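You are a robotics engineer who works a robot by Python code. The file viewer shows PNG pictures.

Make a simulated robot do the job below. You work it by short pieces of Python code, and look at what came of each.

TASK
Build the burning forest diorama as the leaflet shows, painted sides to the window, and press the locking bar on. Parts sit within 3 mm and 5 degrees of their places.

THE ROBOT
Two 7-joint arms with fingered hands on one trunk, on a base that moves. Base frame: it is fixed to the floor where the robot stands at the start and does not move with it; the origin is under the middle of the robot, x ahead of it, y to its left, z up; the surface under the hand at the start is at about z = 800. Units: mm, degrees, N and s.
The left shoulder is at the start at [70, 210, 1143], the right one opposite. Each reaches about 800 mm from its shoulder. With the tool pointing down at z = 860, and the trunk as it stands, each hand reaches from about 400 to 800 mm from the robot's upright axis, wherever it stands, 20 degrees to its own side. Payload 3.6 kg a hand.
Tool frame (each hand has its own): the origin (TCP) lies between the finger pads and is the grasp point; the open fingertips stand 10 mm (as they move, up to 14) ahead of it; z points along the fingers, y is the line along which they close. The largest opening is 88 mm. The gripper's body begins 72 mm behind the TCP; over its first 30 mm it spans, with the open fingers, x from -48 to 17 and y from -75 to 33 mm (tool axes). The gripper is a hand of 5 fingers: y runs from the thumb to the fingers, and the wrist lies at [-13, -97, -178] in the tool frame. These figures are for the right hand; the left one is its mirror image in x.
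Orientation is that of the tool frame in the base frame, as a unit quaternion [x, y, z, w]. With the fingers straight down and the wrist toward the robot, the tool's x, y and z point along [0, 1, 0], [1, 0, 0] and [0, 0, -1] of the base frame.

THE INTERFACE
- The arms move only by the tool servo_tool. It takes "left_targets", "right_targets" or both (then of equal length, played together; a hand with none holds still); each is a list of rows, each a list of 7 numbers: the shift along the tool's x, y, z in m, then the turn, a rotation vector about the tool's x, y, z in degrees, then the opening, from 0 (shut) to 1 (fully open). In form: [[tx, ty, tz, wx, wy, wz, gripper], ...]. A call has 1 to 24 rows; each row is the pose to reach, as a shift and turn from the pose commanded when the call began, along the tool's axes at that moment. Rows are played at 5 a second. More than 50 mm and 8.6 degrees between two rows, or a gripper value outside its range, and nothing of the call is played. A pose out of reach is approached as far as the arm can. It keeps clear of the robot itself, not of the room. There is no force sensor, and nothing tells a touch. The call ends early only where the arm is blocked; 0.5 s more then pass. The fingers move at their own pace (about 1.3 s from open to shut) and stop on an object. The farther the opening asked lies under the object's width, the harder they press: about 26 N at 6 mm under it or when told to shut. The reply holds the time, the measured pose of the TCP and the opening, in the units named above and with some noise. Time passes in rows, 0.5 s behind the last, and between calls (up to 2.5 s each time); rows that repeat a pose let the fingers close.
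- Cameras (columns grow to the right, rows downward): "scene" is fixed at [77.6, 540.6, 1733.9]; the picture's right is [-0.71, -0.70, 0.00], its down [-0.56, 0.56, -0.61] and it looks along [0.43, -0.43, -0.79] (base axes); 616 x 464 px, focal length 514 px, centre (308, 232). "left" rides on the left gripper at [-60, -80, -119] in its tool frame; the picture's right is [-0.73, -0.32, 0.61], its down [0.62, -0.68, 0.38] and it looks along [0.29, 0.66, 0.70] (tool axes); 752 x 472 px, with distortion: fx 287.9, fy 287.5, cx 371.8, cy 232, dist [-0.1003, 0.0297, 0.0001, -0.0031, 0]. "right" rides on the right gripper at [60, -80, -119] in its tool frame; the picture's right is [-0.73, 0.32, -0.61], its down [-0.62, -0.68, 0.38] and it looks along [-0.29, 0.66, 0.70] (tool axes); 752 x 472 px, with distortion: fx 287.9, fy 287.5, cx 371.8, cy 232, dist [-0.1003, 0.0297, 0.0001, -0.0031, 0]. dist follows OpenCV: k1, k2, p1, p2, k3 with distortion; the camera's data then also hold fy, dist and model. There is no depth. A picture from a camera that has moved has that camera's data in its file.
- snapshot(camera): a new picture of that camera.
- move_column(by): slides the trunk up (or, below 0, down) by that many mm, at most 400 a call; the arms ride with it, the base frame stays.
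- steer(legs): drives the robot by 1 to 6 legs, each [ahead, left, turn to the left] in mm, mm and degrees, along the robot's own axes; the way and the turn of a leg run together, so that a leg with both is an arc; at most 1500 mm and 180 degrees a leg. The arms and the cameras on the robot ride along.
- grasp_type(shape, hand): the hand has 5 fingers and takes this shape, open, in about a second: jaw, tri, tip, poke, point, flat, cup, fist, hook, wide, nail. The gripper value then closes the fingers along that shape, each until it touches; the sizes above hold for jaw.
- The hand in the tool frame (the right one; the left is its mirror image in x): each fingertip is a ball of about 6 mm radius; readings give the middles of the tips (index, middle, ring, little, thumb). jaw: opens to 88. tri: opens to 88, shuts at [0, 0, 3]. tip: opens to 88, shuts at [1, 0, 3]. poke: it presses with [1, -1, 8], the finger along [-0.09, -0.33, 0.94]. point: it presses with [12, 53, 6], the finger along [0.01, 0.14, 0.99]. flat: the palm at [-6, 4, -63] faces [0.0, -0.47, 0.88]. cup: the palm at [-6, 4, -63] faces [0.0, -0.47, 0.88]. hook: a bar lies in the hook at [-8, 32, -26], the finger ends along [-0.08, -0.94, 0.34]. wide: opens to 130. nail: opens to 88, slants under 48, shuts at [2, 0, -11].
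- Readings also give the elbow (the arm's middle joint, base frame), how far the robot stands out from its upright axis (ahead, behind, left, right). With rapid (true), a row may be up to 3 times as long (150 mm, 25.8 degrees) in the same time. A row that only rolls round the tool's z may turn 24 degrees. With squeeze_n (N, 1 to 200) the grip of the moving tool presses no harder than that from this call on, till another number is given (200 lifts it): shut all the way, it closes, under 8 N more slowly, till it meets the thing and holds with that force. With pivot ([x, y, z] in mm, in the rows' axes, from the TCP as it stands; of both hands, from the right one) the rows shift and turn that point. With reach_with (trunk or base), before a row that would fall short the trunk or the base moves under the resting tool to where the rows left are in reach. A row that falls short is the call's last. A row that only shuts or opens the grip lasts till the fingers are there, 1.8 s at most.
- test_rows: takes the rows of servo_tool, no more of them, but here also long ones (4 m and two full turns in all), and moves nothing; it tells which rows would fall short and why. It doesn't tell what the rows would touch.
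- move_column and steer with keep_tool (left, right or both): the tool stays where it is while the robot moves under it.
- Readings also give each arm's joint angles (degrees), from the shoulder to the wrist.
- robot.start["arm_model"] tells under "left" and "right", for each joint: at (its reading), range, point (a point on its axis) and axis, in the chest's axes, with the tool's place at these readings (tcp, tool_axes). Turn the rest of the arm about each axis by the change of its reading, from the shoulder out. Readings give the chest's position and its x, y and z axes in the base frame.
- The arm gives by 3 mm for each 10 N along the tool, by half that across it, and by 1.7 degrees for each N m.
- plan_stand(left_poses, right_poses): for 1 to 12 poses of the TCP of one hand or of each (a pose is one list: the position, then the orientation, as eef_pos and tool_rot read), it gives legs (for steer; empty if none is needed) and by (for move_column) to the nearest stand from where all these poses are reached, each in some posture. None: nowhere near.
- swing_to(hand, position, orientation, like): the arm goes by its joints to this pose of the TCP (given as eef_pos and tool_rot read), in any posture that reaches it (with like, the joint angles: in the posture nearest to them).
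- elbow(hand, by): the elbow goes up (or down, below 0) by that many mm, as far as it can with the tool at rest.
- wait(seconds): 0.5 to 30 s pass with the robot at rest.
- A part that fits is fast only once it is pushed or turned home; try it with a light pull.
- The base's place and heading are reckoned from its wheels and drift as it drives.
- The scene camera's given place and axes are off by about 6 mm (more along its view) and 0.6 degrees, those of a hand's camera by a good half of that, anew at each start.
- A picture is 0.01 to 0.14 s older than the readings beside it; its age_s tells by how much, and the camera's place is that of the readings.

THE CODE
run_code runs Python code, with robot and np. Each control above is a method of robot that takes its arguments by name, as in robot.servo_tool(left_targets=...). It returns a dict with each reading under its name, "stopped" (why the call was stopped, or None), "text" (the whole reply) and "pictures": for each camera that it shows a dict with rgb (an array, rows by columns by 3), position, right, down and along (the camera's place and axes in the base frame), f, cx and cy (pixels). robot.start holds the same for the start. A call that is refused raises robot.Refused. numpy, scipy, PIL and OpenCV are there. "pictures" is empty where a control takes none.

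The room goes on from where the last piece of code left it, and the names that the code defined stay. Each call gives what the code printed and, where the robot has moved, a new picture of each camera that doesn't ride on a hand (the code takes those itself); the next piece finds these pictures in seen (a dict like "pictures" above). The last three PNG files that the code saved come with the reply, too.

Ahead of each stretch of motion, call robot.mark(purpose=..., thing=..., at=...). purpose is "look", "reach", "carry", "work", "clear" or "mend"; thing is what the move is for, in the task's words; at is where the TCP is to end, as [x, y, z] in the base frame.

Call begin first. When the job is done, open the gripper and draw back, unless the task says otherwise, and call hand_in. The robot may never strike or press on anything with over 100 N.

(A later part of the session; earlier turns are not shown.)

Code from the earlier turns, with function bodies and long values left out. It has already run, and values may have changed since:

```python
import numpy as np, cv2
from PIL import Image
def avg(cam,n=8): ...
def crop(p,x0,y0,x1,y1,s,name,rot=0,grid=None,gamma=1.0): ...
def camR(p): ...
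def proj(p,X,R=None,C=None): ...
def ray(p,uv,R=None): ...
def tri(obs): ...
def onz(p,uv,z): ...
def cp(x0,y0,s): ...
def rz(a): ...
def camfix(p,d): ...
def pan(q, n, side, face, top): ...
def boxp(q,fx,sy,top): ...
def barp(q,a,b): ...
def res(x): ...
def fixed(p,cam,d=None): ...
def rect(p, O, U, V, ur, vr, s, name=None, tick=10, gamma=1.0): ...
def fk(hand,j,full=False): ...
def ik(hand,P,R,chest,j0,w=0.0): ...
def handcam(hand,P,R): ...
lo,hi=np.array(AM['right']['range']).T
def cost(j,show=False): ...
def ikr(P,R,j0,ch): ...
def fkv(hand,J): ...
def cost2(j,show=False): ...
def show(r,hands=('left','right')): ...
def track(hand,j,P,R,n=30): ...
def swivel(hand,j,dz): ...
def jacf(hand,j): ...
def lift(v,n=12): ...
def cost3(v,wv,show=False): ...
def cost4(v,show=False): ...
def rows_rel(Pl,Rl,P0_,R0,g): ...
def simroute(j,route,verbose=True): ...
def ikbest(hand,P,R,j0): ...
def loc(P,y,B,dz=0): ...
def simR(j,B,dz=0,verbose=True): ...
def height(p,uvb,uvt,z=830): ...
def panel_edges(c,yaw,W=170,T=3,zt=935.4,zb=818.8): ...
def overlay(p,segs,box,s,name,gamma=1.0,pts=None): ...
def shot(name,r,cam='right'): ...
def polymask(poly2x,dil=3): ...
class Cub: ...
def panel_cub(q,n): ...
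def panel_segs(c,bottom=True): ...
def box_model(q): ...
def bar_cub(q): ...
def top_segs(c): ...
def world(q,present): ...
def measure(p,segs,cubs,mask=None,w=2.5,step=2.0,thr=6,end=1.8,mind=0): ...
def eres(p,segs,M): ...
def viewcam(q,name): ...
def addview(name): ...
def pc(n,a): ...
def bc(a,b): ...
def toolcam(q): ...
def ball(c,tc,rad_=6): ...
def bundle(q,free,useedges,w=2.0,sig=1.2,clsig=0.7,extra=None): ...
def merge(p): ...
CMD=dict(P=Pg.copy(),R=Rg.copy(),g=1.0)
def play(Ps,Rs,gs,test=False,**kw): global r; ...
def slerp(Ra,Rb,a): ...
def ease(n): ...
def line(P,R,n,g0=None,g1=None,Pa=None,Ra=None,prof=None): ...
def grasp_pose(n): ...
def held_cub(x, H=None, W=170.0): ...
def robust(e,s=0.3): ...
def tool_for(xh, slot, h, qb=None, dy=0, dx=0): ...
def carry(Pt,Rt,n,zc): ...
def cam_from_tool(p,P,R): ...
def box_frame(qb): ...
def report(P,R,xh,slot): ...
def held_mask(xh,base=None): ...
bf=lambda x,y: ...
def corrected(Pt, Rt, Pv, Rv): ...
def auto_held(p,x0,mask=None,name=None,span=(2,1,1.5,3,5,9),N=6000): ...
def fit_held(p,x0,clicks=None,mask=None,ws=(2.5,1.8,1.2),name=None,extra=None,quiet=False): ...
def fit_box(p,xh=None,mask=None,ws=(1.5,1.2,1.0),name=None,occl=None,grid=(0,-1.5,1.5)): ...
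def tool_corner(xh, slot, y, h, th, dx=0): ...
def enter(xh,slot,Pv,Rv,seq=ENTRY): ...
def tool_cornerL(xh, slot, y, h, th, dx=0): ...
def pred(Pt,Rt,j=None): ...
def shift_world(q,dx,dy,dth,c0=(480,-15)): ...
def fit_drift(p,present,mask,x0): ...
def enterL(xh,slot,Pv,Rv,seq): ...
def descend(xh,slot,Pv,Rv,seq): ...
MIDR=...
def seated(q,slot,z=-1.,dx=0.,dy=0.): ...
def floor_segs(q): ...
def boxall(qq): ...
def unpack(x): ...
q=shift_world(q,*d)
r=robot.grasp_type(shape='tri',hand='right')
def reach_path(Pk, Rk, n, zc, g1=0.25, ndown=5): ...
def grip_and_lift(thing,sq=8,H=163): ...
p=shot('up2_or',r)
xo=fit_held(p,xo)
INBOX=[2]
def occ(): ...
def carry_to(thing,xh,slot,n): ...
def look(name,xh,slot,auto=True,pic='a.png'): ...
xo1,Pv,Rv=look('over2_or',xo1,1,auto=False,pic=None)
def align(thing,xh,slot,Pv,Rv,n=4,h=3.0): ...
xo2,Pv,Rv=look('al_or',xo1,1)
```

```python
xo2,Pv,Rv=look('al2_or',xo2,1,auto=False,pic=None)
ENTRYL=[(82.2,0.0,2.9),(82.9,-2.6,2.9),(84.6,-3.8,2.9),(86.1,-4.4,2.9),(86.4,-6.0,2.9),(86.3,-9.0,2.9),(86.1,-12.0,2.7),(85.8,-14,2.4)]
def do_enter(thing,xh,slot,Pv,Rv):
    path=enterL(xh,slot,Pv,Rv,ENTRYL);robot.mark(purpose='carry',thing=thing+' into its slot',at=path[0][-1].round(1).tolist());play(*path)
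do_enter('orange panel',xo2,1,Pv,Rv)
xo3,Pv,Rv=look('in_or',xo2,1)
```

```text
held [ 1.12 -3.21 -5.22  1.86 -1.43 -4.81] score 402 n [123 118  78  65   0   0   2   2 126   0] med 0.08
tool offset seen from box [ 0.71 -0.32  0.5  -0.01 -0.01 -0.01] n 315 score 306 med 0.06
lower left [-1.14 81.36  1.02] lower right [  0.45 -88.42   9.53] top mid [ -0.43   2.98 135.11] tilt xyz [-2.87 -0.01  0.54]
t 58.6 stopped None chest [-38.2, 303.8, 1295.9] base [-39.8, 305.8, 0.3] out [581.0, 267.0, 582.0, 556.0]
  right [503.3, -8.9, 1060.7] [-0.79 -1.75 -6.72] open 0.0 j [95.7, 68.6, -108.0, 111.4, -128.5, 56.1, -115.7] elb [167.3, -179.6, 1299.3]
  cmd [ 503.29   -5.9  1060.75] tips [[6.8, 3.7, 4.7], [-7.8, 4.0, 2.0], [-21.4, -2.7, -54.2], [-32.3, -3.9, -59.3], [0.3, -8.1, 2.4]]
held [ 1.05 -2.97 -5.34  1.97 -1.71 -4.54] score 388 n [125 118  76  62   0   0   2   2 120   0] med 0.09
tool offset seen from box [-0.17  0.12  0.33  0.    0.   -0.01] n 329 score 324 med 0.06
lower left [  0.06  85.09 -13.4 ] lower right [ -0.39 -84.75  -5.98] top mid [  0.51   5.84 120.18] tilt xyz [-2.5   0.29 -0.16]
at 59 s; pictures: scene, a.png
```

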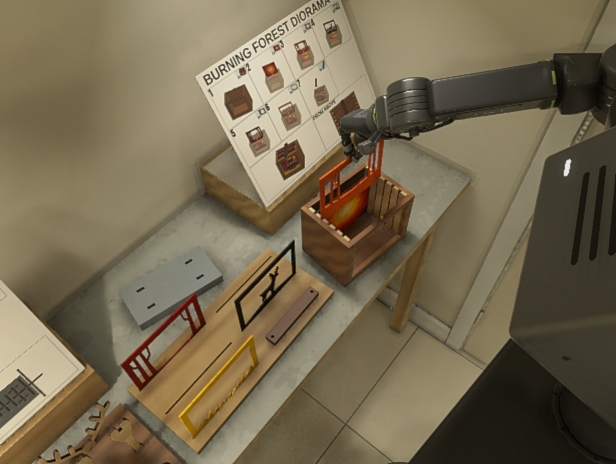

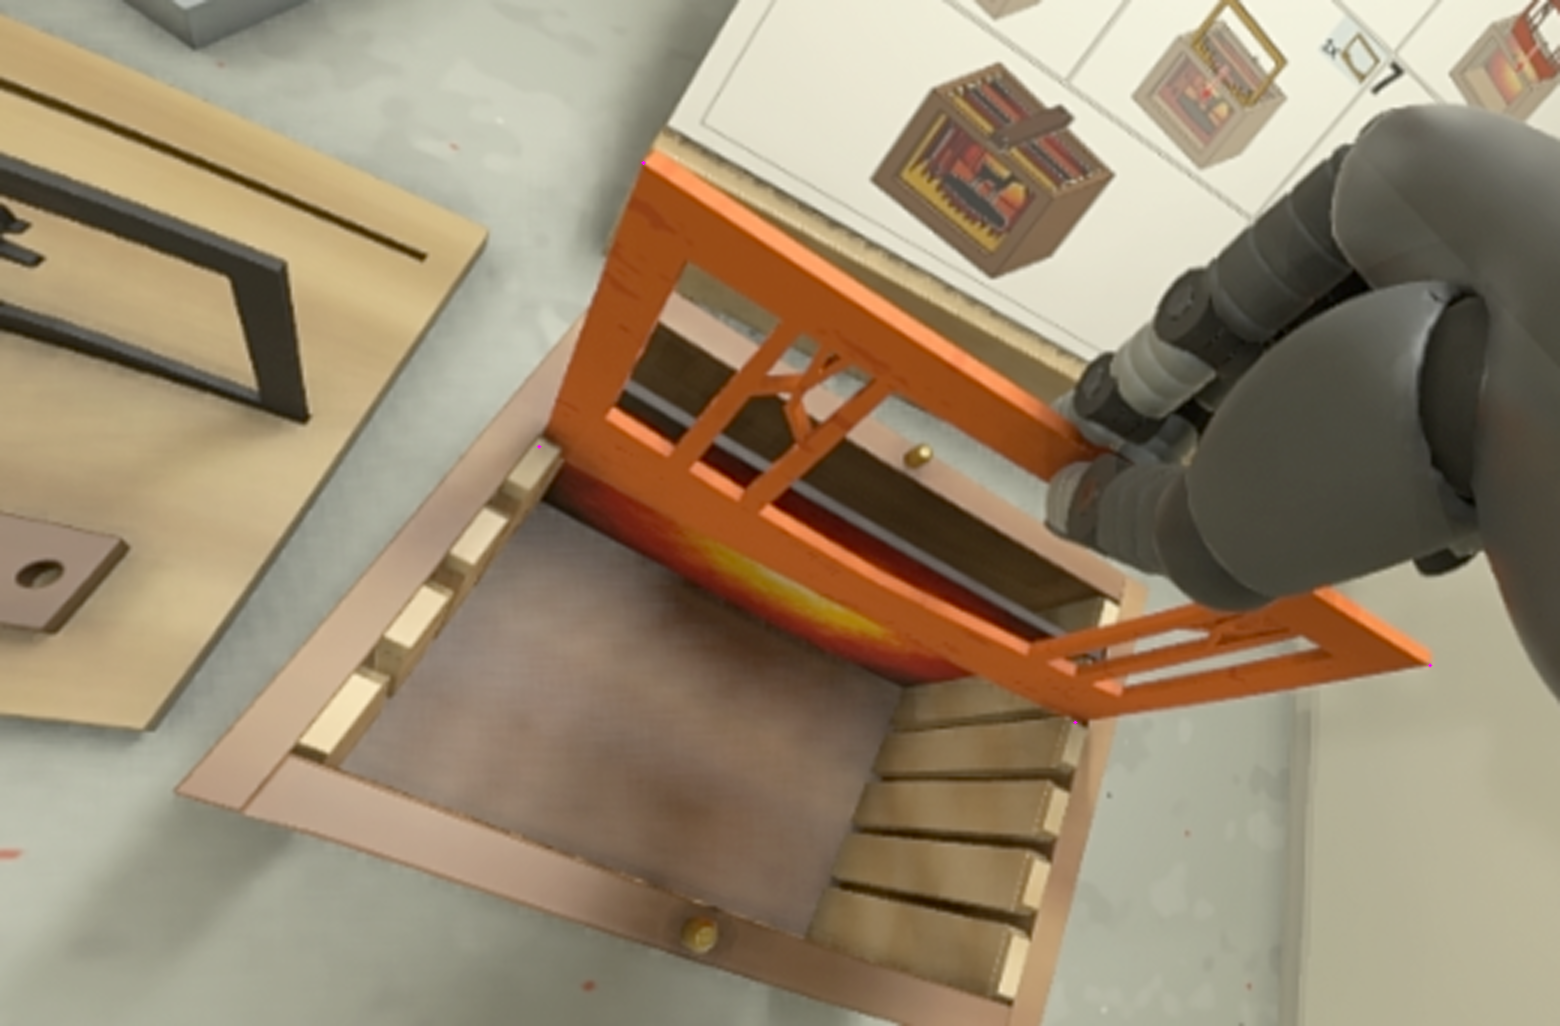

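```python
def do_descend(thing,xh,slot,Pv,Rv,hend=None):
    hend=-130+6+3-xh[2] if hend is None else hend
    path=descend(xh,slot,Pv,Rv,[(-11.5,1.7),(-15,0.8),(-21,0.2),(-30,0),(-43,0),(-59,0),(-76,0),(-92,0),(hend+11,0),(hend+3.5,0),(hend,0)])
    robot.mark(purpose='carry',thing=thing+' down its slot',at=path[0][-1].round(1).tolist())
    play(path[0]+[path[0][-1]],path[1]+[path[1][-1]],path[2]+[0.12])
    INBOX.append(slot)
do_descend('orange panel',xo3,1,Pv,Rv)
p=shot('rel_or',r);Pv,Rv=fit_box(p,None,mask=MIDR,occl=occ(),grid=(0,1))
overlay(cam_from_tool(p,Pv,Rv),sum([top_segs(c) for c in occ()],[]),(0,100,540,472),2.8,'a.png',gamma=0.7)
```

```text
t 62.4 stopped None chest [-38.2, 303.8, 1296.0] base [-39.8, 305.8, 0.3] out [583.0, 267.0, 582.0, 547.0]
  right [501.7, -13.0, 954.9] [ 2.05 -1.83 -6.6 ] open 9.7 j [82.4, 64.8, -111.5, 103.2, -142.8, 42.3, -104.1] elb [182.8, -169.8, 1265.1]
  cmd [502.59 -11.51 954.87] tips [[6.3, 10.7, 4.2], [-6.4, 11.2, 3.0], [-21.0, -5.8, -47.1], [-29.7, -6.7, -52.6], [0.4, -12.5, 3.4]]
tool offset seen from box [ 0.17 -0.15 -1.   -0.1  -0.11 -0.05] n 603 score 479 med 0.17
at 62 s; pictures: scene, a.png
```

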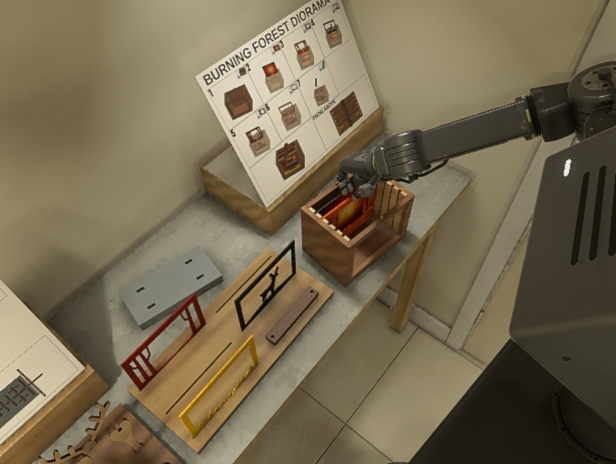

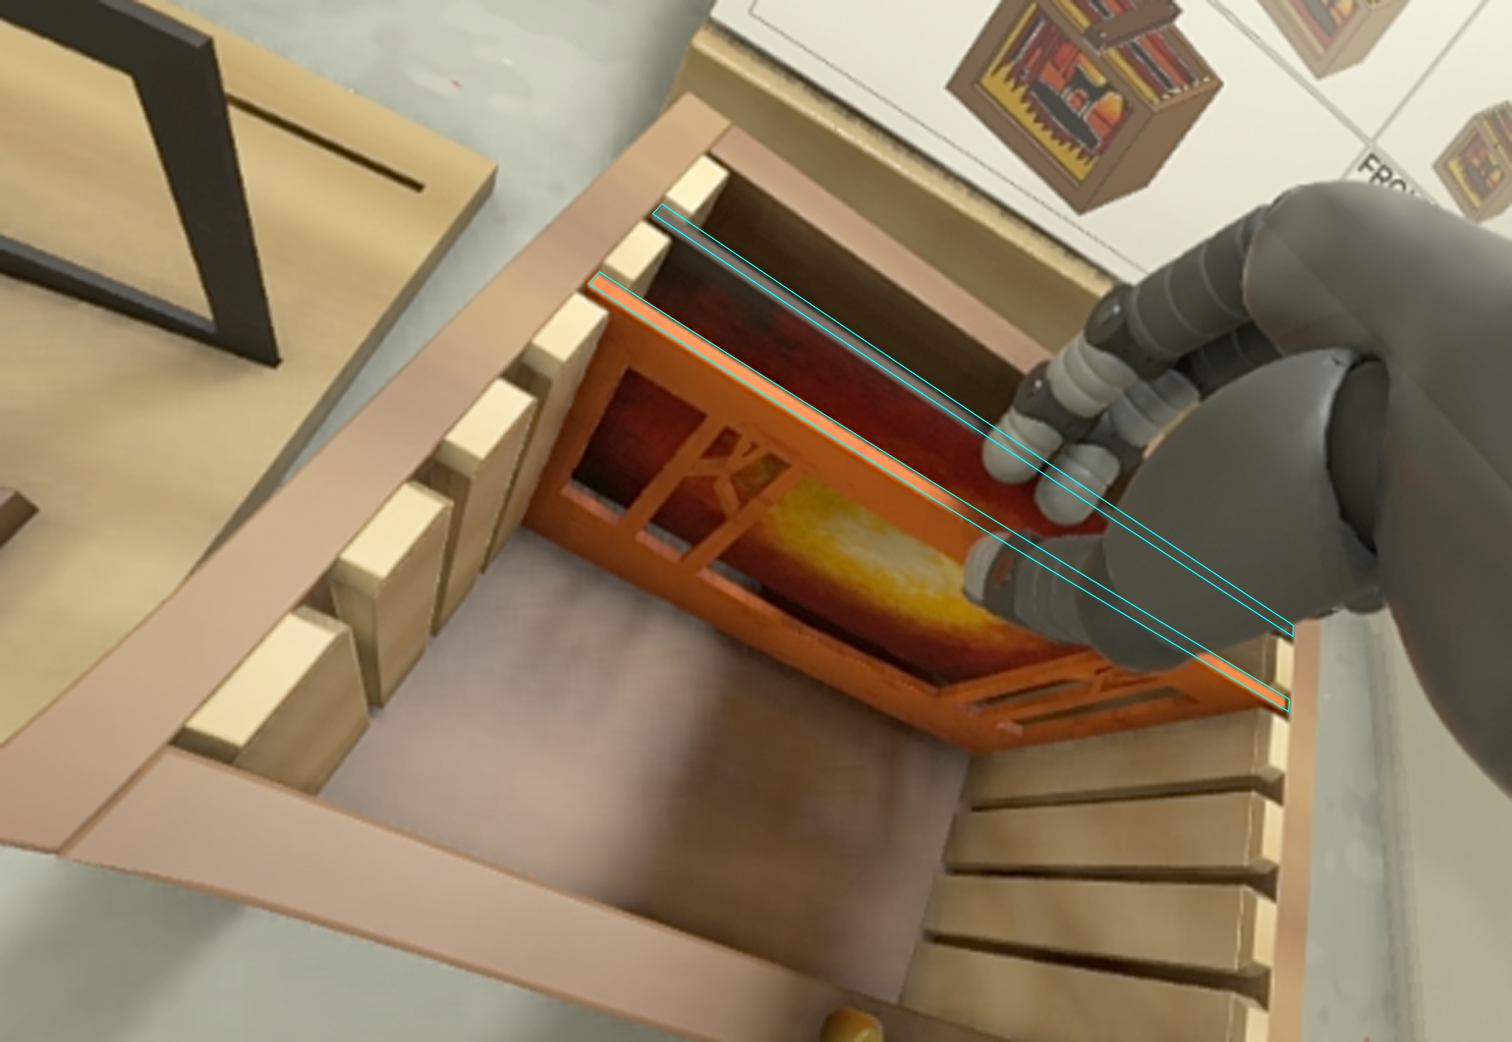

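```python
def reach_path(Pk,Rk,n,zc,g1=0.25,ndown=6):
    Pa,Ra=CMD['P'],CMD['R'];N=n+ndown-2;Ps=[];Rs=[];gs=[]
    for i in range(1,N+1):
        t=0.5-0.5*np.cos(np.pi*np.clip((i-0.8)/(n-0.8),0,1));P=Pa+(Pk-Pa)*t
        u=np.clip((i-(N-ndown))/ndown,0,1);u=0.5-0.5*np.cos(np.pi*u)
        zz=Pa[2]+(zc-Pa[2])*np.sin(np.pi/2*min(1,i/4));P[2]=zz+(Pk[2]-zz)*u
        Ps.append(P);Rs.append(slerp(Ra,Rk,t));gs.append(CMD['g']+(g1-CMD['g'])*np.clip((i-2)/3,0,1))
    return Ps,Rs,gs
def reach(thing,n,rows,present):
    Pk,Rk=grasp_pose(n);Pk=Pk+Rk@[0.8,1.2,-0.5];path=reach_path(Pk,Rk,rows,978);play(*path,test=True);print(pred(Pk,Rk).round(0))
    robot.mark(purpose='reach',thing=thing,at=Pk.round(1).tolist());play(*path)
    p=shot('pre_'+n,r);m=merge(p);c=held=panel_cub(q,n);x0=np.r_[m['Rm'].T@(c.pt([0,0,1])-m['Pm']),0,0,0]
    overlay(cam_from_tool(p,m['Pm'],m['Rm']),world(q,present)[0],(0,0,752,472),2,'a.png',gamma=0.8);print('expected',x0)
    return fit_held(p,x0,mask=MIDR|BOTM)
BOTM=np.zeros((472,752),np.uint8);cv2.line(BOTM,(178,249),(358,374),1,14)
xk=reach('black stag panel','bk',10,['bk','red','ye','bar'])
```

```text
every row is in reach
[  78.   33. -109.  100. -146.   57.  -95.]
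t 65.6 stopped None chest [-39.3, 306.6, 1292.0] base [-39.8, 305.8, 0.3] out [590.0, 267.0, 583.0, 424.0]
  right [499.1, 223.0, 930.2] [-0.17 -0.15  7.54] open 20.6 j [79.6, 32.9, -110.4, 100.9, -145.8, 56.9, -94.3] elb [299.3, -45.9, 1233.5]
  cmd [500.11 224.46 931.53] tips [[7.2, 16.9, 3.7], [-6.7, 17.5, 2.9], [-21.0, -5.8, -47.1], [-29.7, -6.7, -52.6], [-0.3, -18.4, 2.9]]
expected [ 0.82 -0.69 -5.16  0.    0.    0.  ]
held [ 0.67 -1.28 -4.27 -0.1   0.25 -0.02] score 351 n [138 134  68  52   0   0   2   2   0   0] med 0.05
at 66 s; pictures: scene, a.png
```

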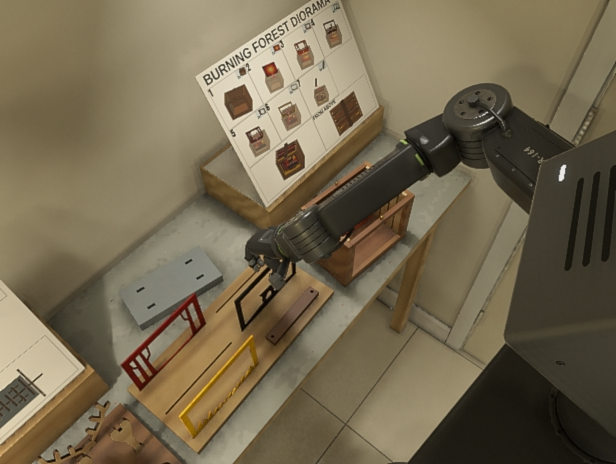

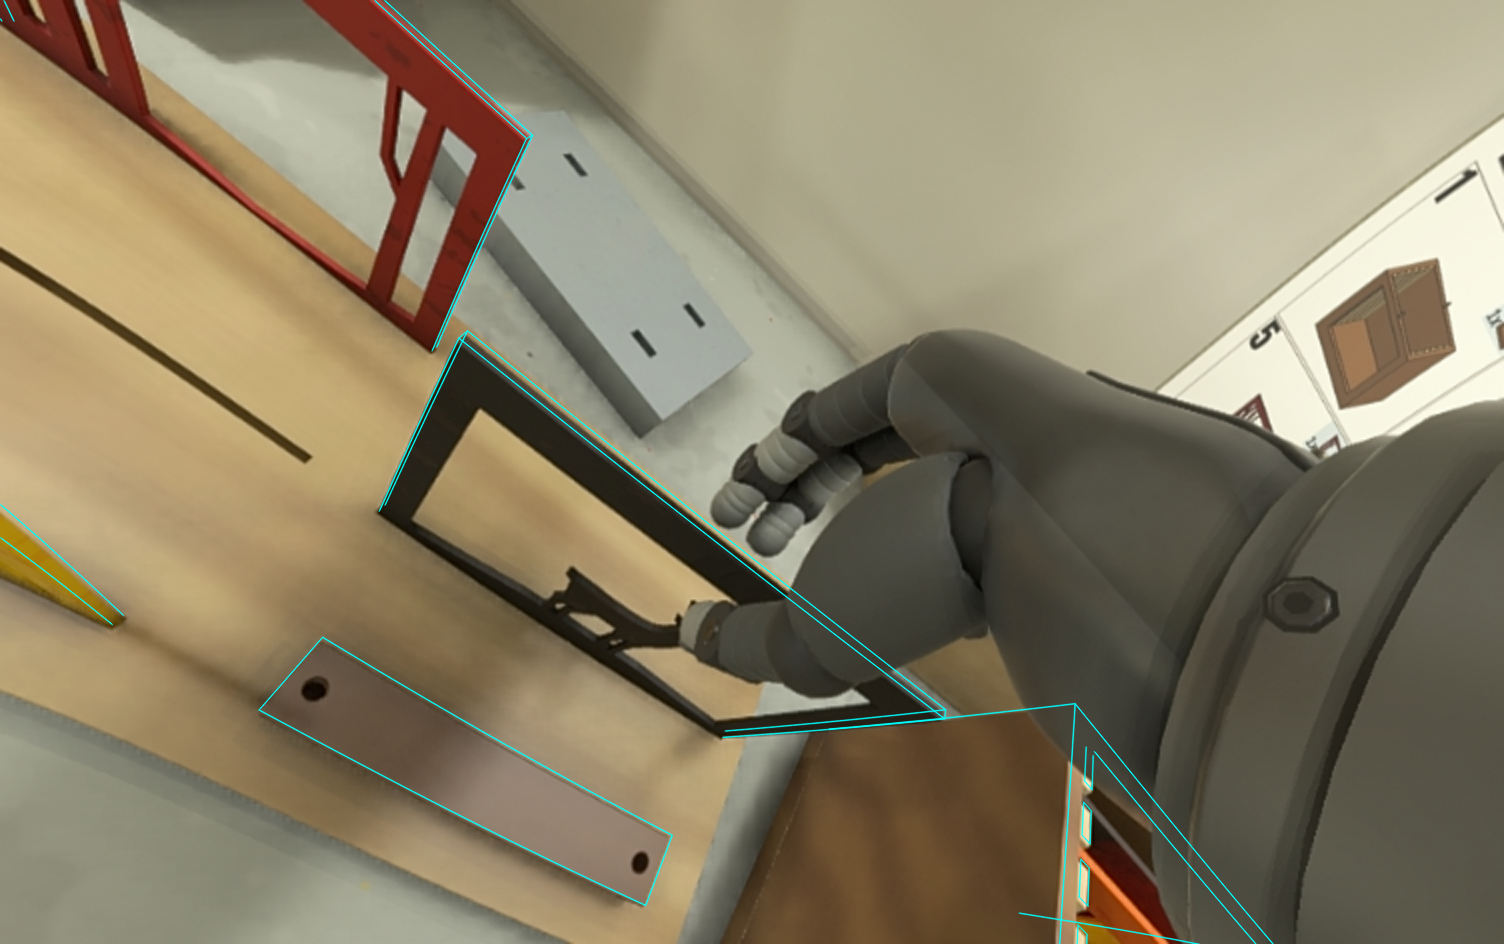

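```python
XNOM=np.array([1.0,-3.1,-5.0,1.9,-0.5,-4.5])
def pick_and_carry(thing,slot,n,sq=8):
    Pa,Ra=CMD['P'].copy(),CMD['R'].copy();Pt,Rt=tool_cornerL(XNOM,slot,83,12,2.0);zc=Pa[2]+168
    Ps=[Pa]+[Pa+[0,0,h] for h in(4,11,22,40,65,94,122)];Rs=[Ra]*8
    up=[144,158,165,168]
    for i,t in enumerate(ease(n)):
        P=Pa+(Pt-Pa)*t;s=(i+1)/n
        P[2]=Pa[2]+up[i] if i<4 else zc+(Pt[2]-zc)*(0.5-0.5*np.cos(np.pi*np.clip((s-0.65)/0.35,0,1)))
        Ps.append(P);Rs.append(slerp(Ra,Rt,t))
    path=(Ps,Rs,[0.0]*len(Ps));play(*path,test=True)
    robot.mark(purpose='carry',thing=thing,at=Pt.round(1).tolist());play(*path,squeeze_n=sq)
pick_and_carry('black stag panel',0,12)
p=shot('over_bk',r);xb=auto_held(p,XNOM,span=(2,1,1.5,3,3,7),N=3000)
xb,Pv,Rv=look('over_bk',xb,0,auto=False)
```

```text
every row is in reach
t 71.1 stopped None chest [-38.0, 303.8, 1294.2] base [-39.8, 305.8, 0.3] out [561.0, 267.0, 582.0, 564.0]
  right [484.5, -14.7, 1084.9] [-1.43 -1.95 -6.46] open 0.0 j [101.6, 72.3, -109.7, 116.5, -126.0, 59.5, -117.5] elb [150.6, -190.3, 1308.2]
  cmd [ 483.9   -11.14 1085.49] tips [[8.0, 4.6, 4.2], [-8.1, 6.1, 2.8], [-21.2, -4.1, -54.9], [-30.7, -5.1, -58.6], [-1.5, -6.8, 2.4]]
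held [ 0.42 -1.22 -4.73  4.91 -0.48 -6.58] score 423 n [112 107  80  71   0   0   2   2 117   0] med 0.06
held [ 0.42 -1.22 -4.73  4.91 -0.48 -6.58] score 425 n [112 107  80  71   0   0   2   2 117   0] med 0.06
tool offset seen from box [-0.53  1.23  0.32  0.03  0.01  0.07] n 211 score 219 med 0.08
lower left [-8.12 80.1  11.74] lower right [ -1.81 -89.69  17.26] top mid [  1.98  -0.32 144.24] tilt xyz [-1.86  3.13  2.02]
at 71 s; pictures: scene, a.png
```

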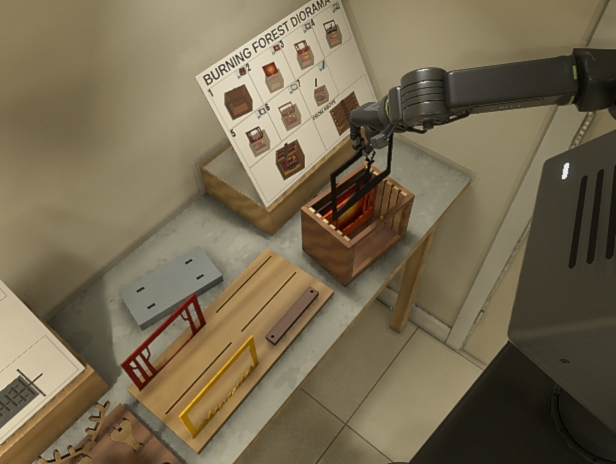

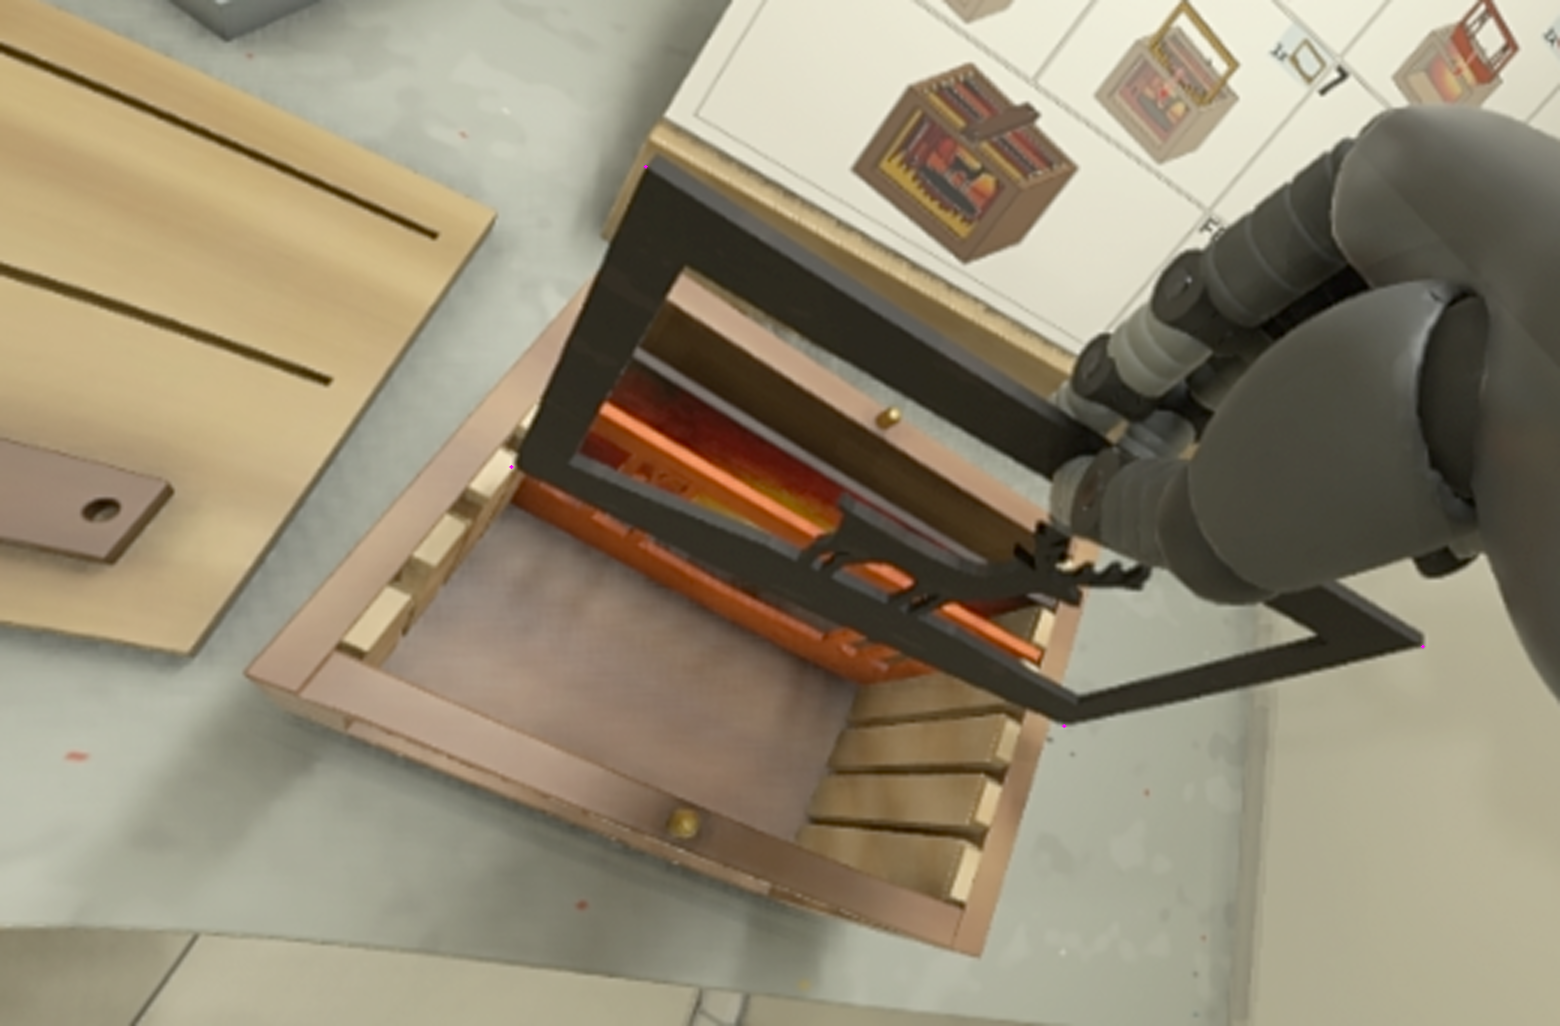

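```python
xb,Pv,Rv=look('over2_bk',xb,0,auto=False,pic=None)
align('black stag panel',xb,0,Pv,Rv,4,h=3.5)
xb2,Pv,Rv=look('al_bk',xb,0)
```

```text
held [ 0.42 -1.22 -4.73  4.91 -0.47 -6.58] score 425 n [112 107  80  71   0   0   2   2 117   0] med 0.06
tool offset seen from box [-0.52  1.24  0.32  0.03  0.01  0.07] n 210 score 218 med 0.07
lower left [-8.12 80.11 11.74] lower right [ -1.79 -89.68  17.26] top mid [  1.99  -0.32 144.24] tilt xyz [-1.86  3.13  2.03]
t 72.3 stopped None chest [-38.0, 303.8, 1294.2] base [-39.8, 305.8, 0.3] out [558.0, 267.0, 582.0, 564.0]
  right [481.8, -9.5, 1077.6] [-1.82 -5.25 -8.12] open 0.0 j [99.7, 72.5, -110.1, 119.4, -133.6, 60.2, -110.5] elb [150.6, -186.6, 1303.6]
  cmd [ 482.26   -7.32 1078.42] tips [[8.0, 3.1, 3.9], [-8.1, 6.1, 2.8], [-21.2, -4.1, -54.9], [-30.7, -5.1, -58.6], [0.2, -6.9, 1.9]]
held [ 0.49 -1.62 -4.65  4.51 -0.24 -7.86] score 390 n [110  92  79  70   0   0   2   2 132   0] med 0.08
tool offset seen from box [ 0.3  -0.03  0.21  0.01 -0.04  0.01] n 218 score 227 med 0.08
lower left [-1.71 83.41  3.75] lower right [  2.76 -86.37  11.01] top mid [ -0.71   4.04 137.25] tilt xyz [-2.45 -0.48  1.53]
at 72 s; pictures: scene, a.png
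```

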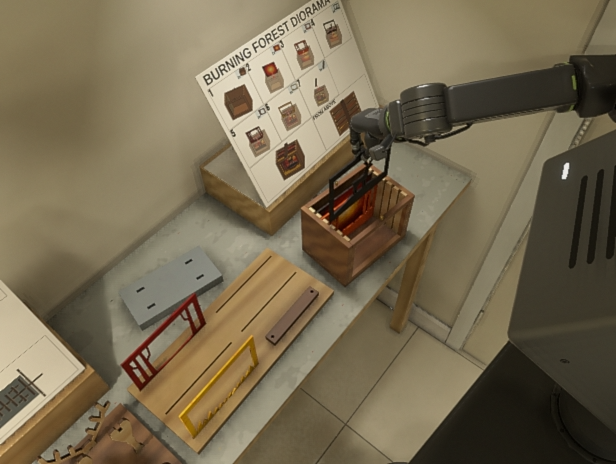

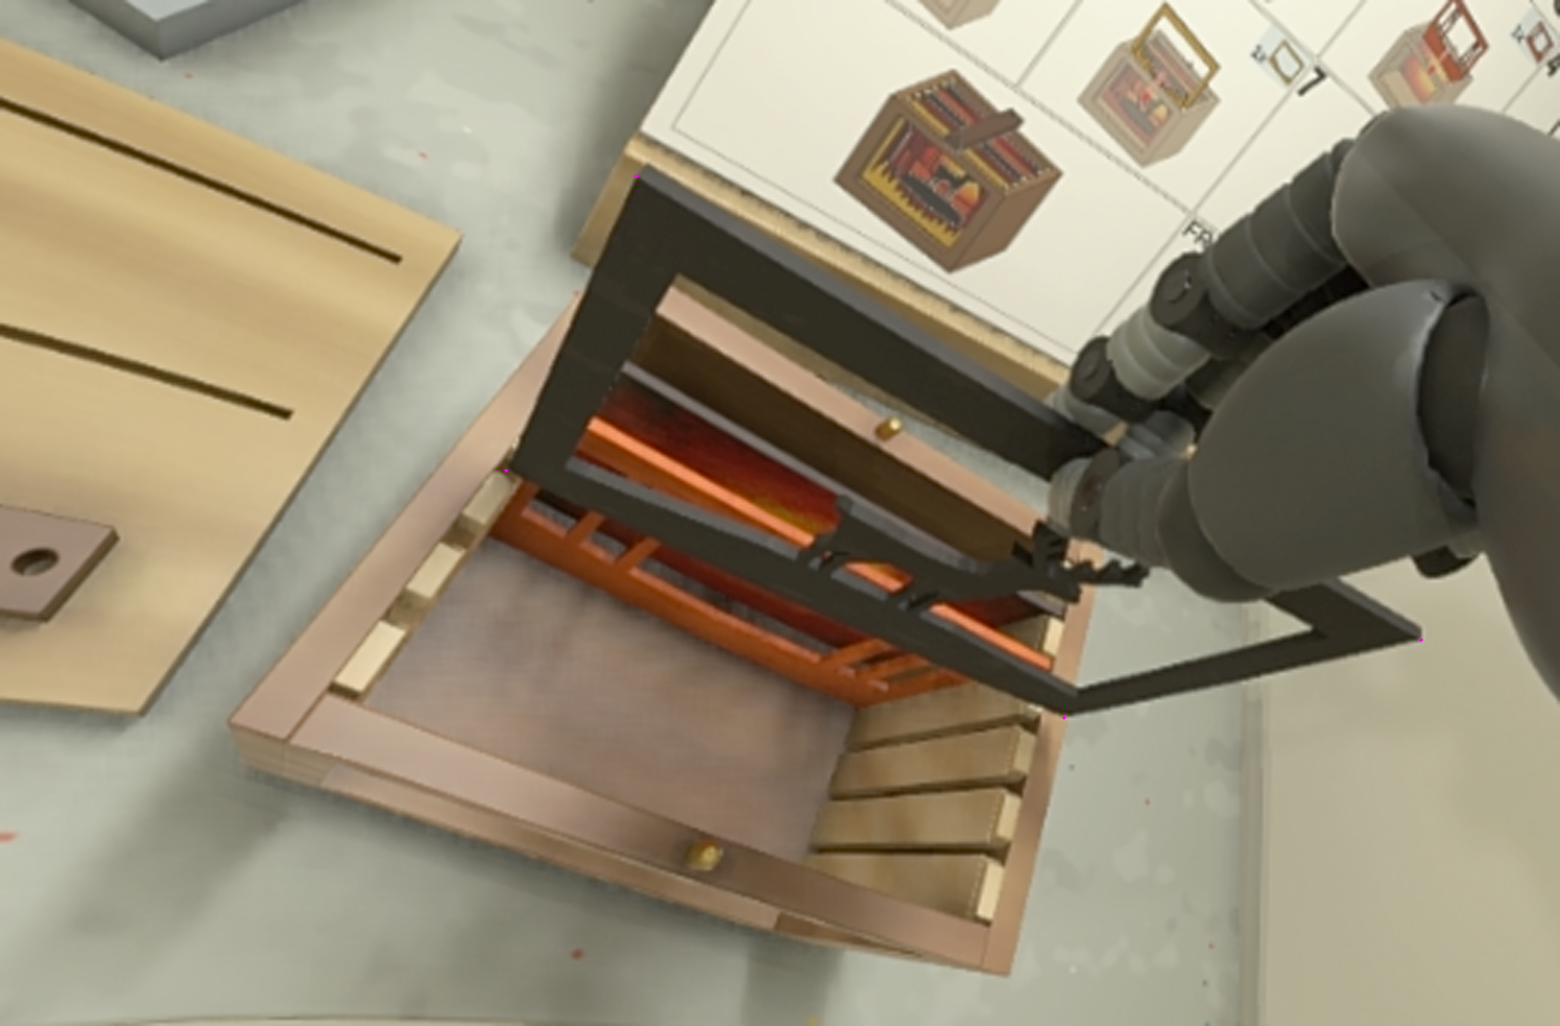

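```python
xb2,Pv,Rv=look('al2_bk',xb2,0,auto=False,pic=None)
E1=[(83.0,2.2,2.9),(83.0,0.0,2.9),(83.3,-2.6,2.9),(84.8,-3.8,2.9),(86.1,-4.6,2.9)]
E2=[(86.3,-6.0,2.9),(86.3,-9.0,2.9),(86.1,-12.0,2.7),(85.8,-14,2.4)]
def do_enter(thing,xh,slot,Pv,Rv,seq):
    path=enterL(xh,slot,Pv,Rv,seq);robot.mark(purpose='carry',thing=thing+' into its slot',at=path[0][-1].round(1).tolist());play(*path)
do_enter('black stag panel',xb2,0,Pv,Rv,E1)
xb3,Pv,Rv=look('in1_bk',xb2,0)
```

```text
held [ 0.49 -1.62 -4.65  4.51 -0.24 -7.86] score 391 n [110  92  79  70   0   0   2   2 132   0] med 0.08
tool offset seen from box [ 0.3  -0.03  0.22  0.01 -0.04  0.01] n 216 score 227 med 0.07
lower left [-1.71 83.41  3.76] lower right [  2.76 -86.37  11.01] top mid [ -0.7    4.03 137.26] tilt xyz [-2.44 -0.48  1.53]
t 73.7 stopped None chest [-37.9, 303.9, 1294.2] base [-39.8, 305.8, 0.3] out [558.0, 267.0, 582.0, 561.0]
  right [481.6, -3.6, 1069.5] [-2.35 -4.92 -9.73] open 0.0 j [98.5, 70.9, -110.2, 119.2, -135.2, 61.8, -107.4] elb [157.8, -182.8, 1304.7]
  cmd [ 483.02   -3.68 1070.69] tips [[7.0, 3.1, 3.3], [-8.1, 5.5, 2.9], [-21.2, -4.1, -54.9], [-30.7, -5.1, -58.6], [-1.2, -6.9, 1.2]]
held [ 0.44 -2.05 -4.49  3.93 -1.16 -8.34] score 402 n [112 106  78  64   0   0   2   2 115   0] med 0.06
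tool offset seen from box [ 0.48 -0.99  0.34 -0.01 -0.01  0.05] n 225 score 242 med 0.08
lower left [-0.2  84.64 -6.58] lower right [  0.95 -84.98   4.73] top mid [ -0.91   8.47 128.78] tilt xyz [-3.81 -0.54  0.42]
at 74 s; pictures: scene, a.png
```

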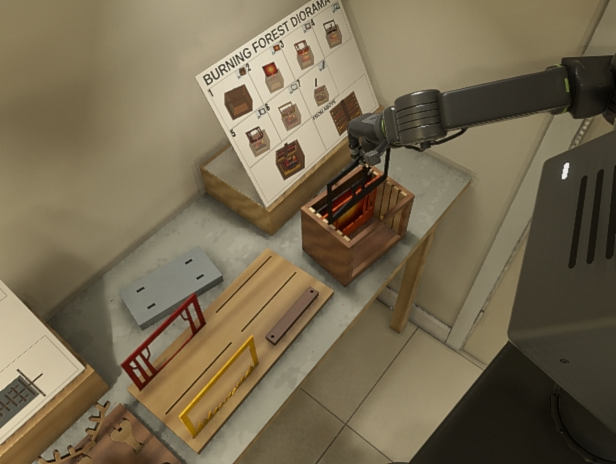

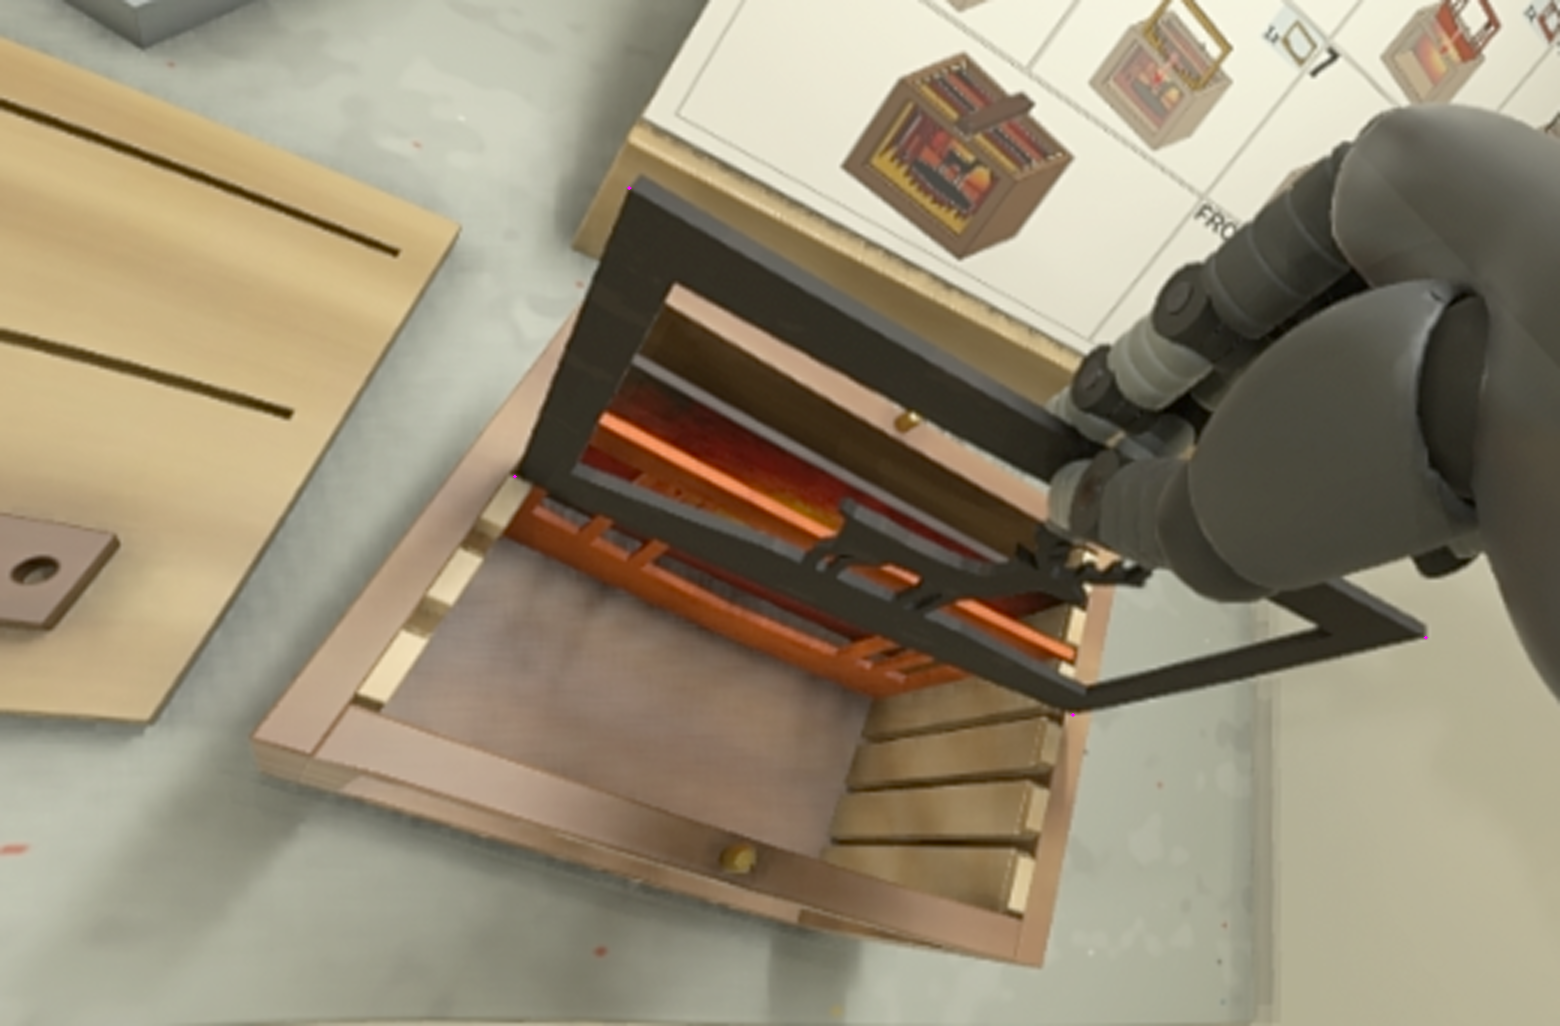

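```python
xb3,Pv,Rv=look('in1b_bk',xb3,0,auto=False,pic=None)
do_enter('black stag panel',xb3,0,Pv,Rv,[(85.4,-7.5,3.3),(85.5,-10,3.0),(85.5,-12.5,2.7),(85.4,-14.5,2.4)])
xb4,Pv,Rv=look('in2_bk',xb3,0)
```

```text
held [ 0.44 -2.05 -4.48  3.93 -1.16 -8.34] score 400 n [112 106  78  64   0   0   2   2 116   0] med 0.07
tool offset seen from box [ 0.48 -0.99  0.35 -0.01 -0.01  0.05] n 225 score 242 med 0.08
lower left [-0.2  84.63 -6.59] lower right [  0.95 -84.98   4.73] top mid [ -0.91   8.47 128.77] tilt xyz [-3.82 -0.54  0.42]
t 75.0 stopped None chest [-37.9, 303.8, 1294.2] base [-39.8, 305.8, 0.3] out [559.0, 267.0, 582.0, 561.0]
  right [484.4, -7.9, 1059.9] [ -1.09  -4.17 -10.28] open 0.0 j [97.2, 70.9, -110.4, 117.9, -135.1, 60.0, -106.9] elb [161.8, -187.4, 1299.7]
  cmd [ 483.8    -6.17 1060.82] tips [[7.0, 3.1, 3.3], [-8.1, 5.5, 2.9], [-21.2, -4.1, -54.9], [-30.7, -5.1, -58.6], [-1.2, -6.9, 1.2]]
held [ 0.37 -2.07 -4.54  4.13 -1.12 -8.59] score 391 n [110 106  77  61   0   0   2   2 119   0] med 0.08
tool offset seen from box [-0.46  0.24 -0.52  0.    0.01  0.07] n 237 score 238 med 0.1
lower left [ -0.49  84.48 -15.26] lower right [  0.05 -85.35  -7.6 ] top mid [  0.39   5.43 118.43] tilt xyz [-2.58  0.28  0.17]
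at 75 s; pictures: scene, a.png
```

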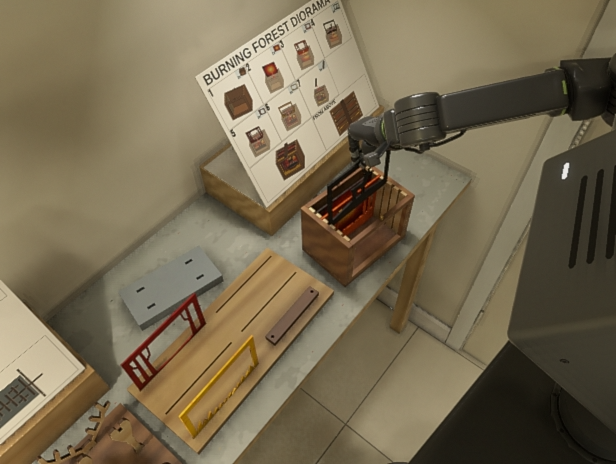

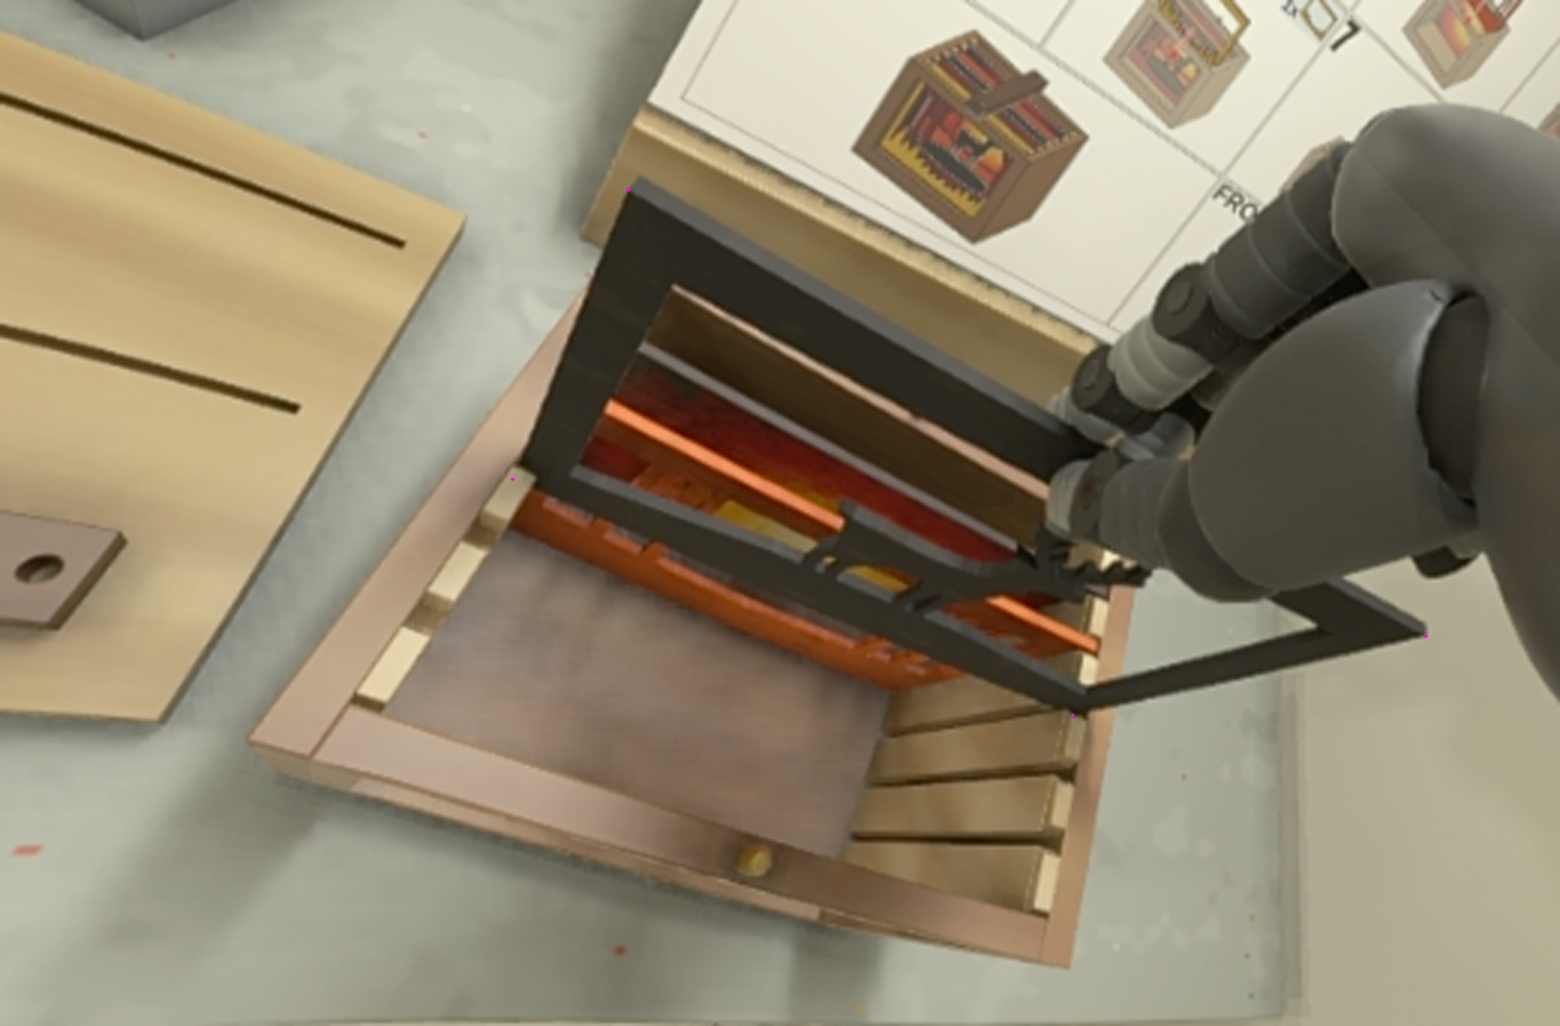

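```python
def do_descend(thing,xh,slot,Pv,Rv,hend=None):
    hend=-130+6+3-xh[2] if hend is None else hend
    path=descend(xh,slot,Pv,Rv,[(-13,1.6),(-16.5,0.7),(-22,0.2),(-31,0),(-44,0),(-60,0),(-77,0),(-92,0),(hend+11,0),(hend+3.5,0),(hend,0)])
    j=pred(path[0][-1],path[1][-1]);print('joints at the end',j.round(0));assert np.minimum(j-lo,hi-j).min()>3
    robot.mark(purpose='carry',thing=thing+' down its slot',at=path[0][-1].round(1).tolist())
    play(path[0]+[path[0][-1]],path[1]+[path[1][-1]],path[2]+[0.12])
    INBOX.append(slot)
def check_seat(name):
    p=shot(name,r);Pv,Rv=fit_box(p,None,mask=MIDR,occl=occ(),grid=(0,1))
    overlay(cam_from_tool(p,Pv,Rv),sum([top_segs(c) for c in occ()],[]),(0,100,540,472),2.8,'a.png',gamma=0.7)
do_descend('black stag panel',xb4,0,Pv,Rv);check_seat('rel_bk')
Pk,Rk=grasp_pose('red');print(pred(Pk,Rk).round(0));play(*reach_path(Pk,Rk,15,978),test=True)
```

```text
joints at the end [  84.   67. -114.  110. -151.   48.  -94.]
t 78.7 stopped None chest [-38.0, 303.8, 1294.2] base [-39.8, 305.8, 0.3] out [563.0, 267.0, 582.0, 554.0]
  right [483.0, -13.0, 955.4] [  1.53  -4.09 -10.85] open 11.8 j [82.1, 67.2, -112.4, 109.4, -151.0, 47.8, -94.3] elb [171.9, -177.6, 1261.2]
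  cmd [483.21 -11.4  955.9 ] tips [[7.4, 11.0, 3.5], [-8.5, 11.5, 3.1], [-20.9, -5.7, -47.7], [-29.9, -6.9, -54.3], [0.6, -11.5, 1.6]]
tool offset seen from box [ 0.73  0.1  -1.04 -0.09 -0.15  0.01] n 516 score 433 med 0.16
[  75.   -6. -105.   60. -136.   59. -100.]
every row is in reach
at 79 s; pictures: scene, a.png
```

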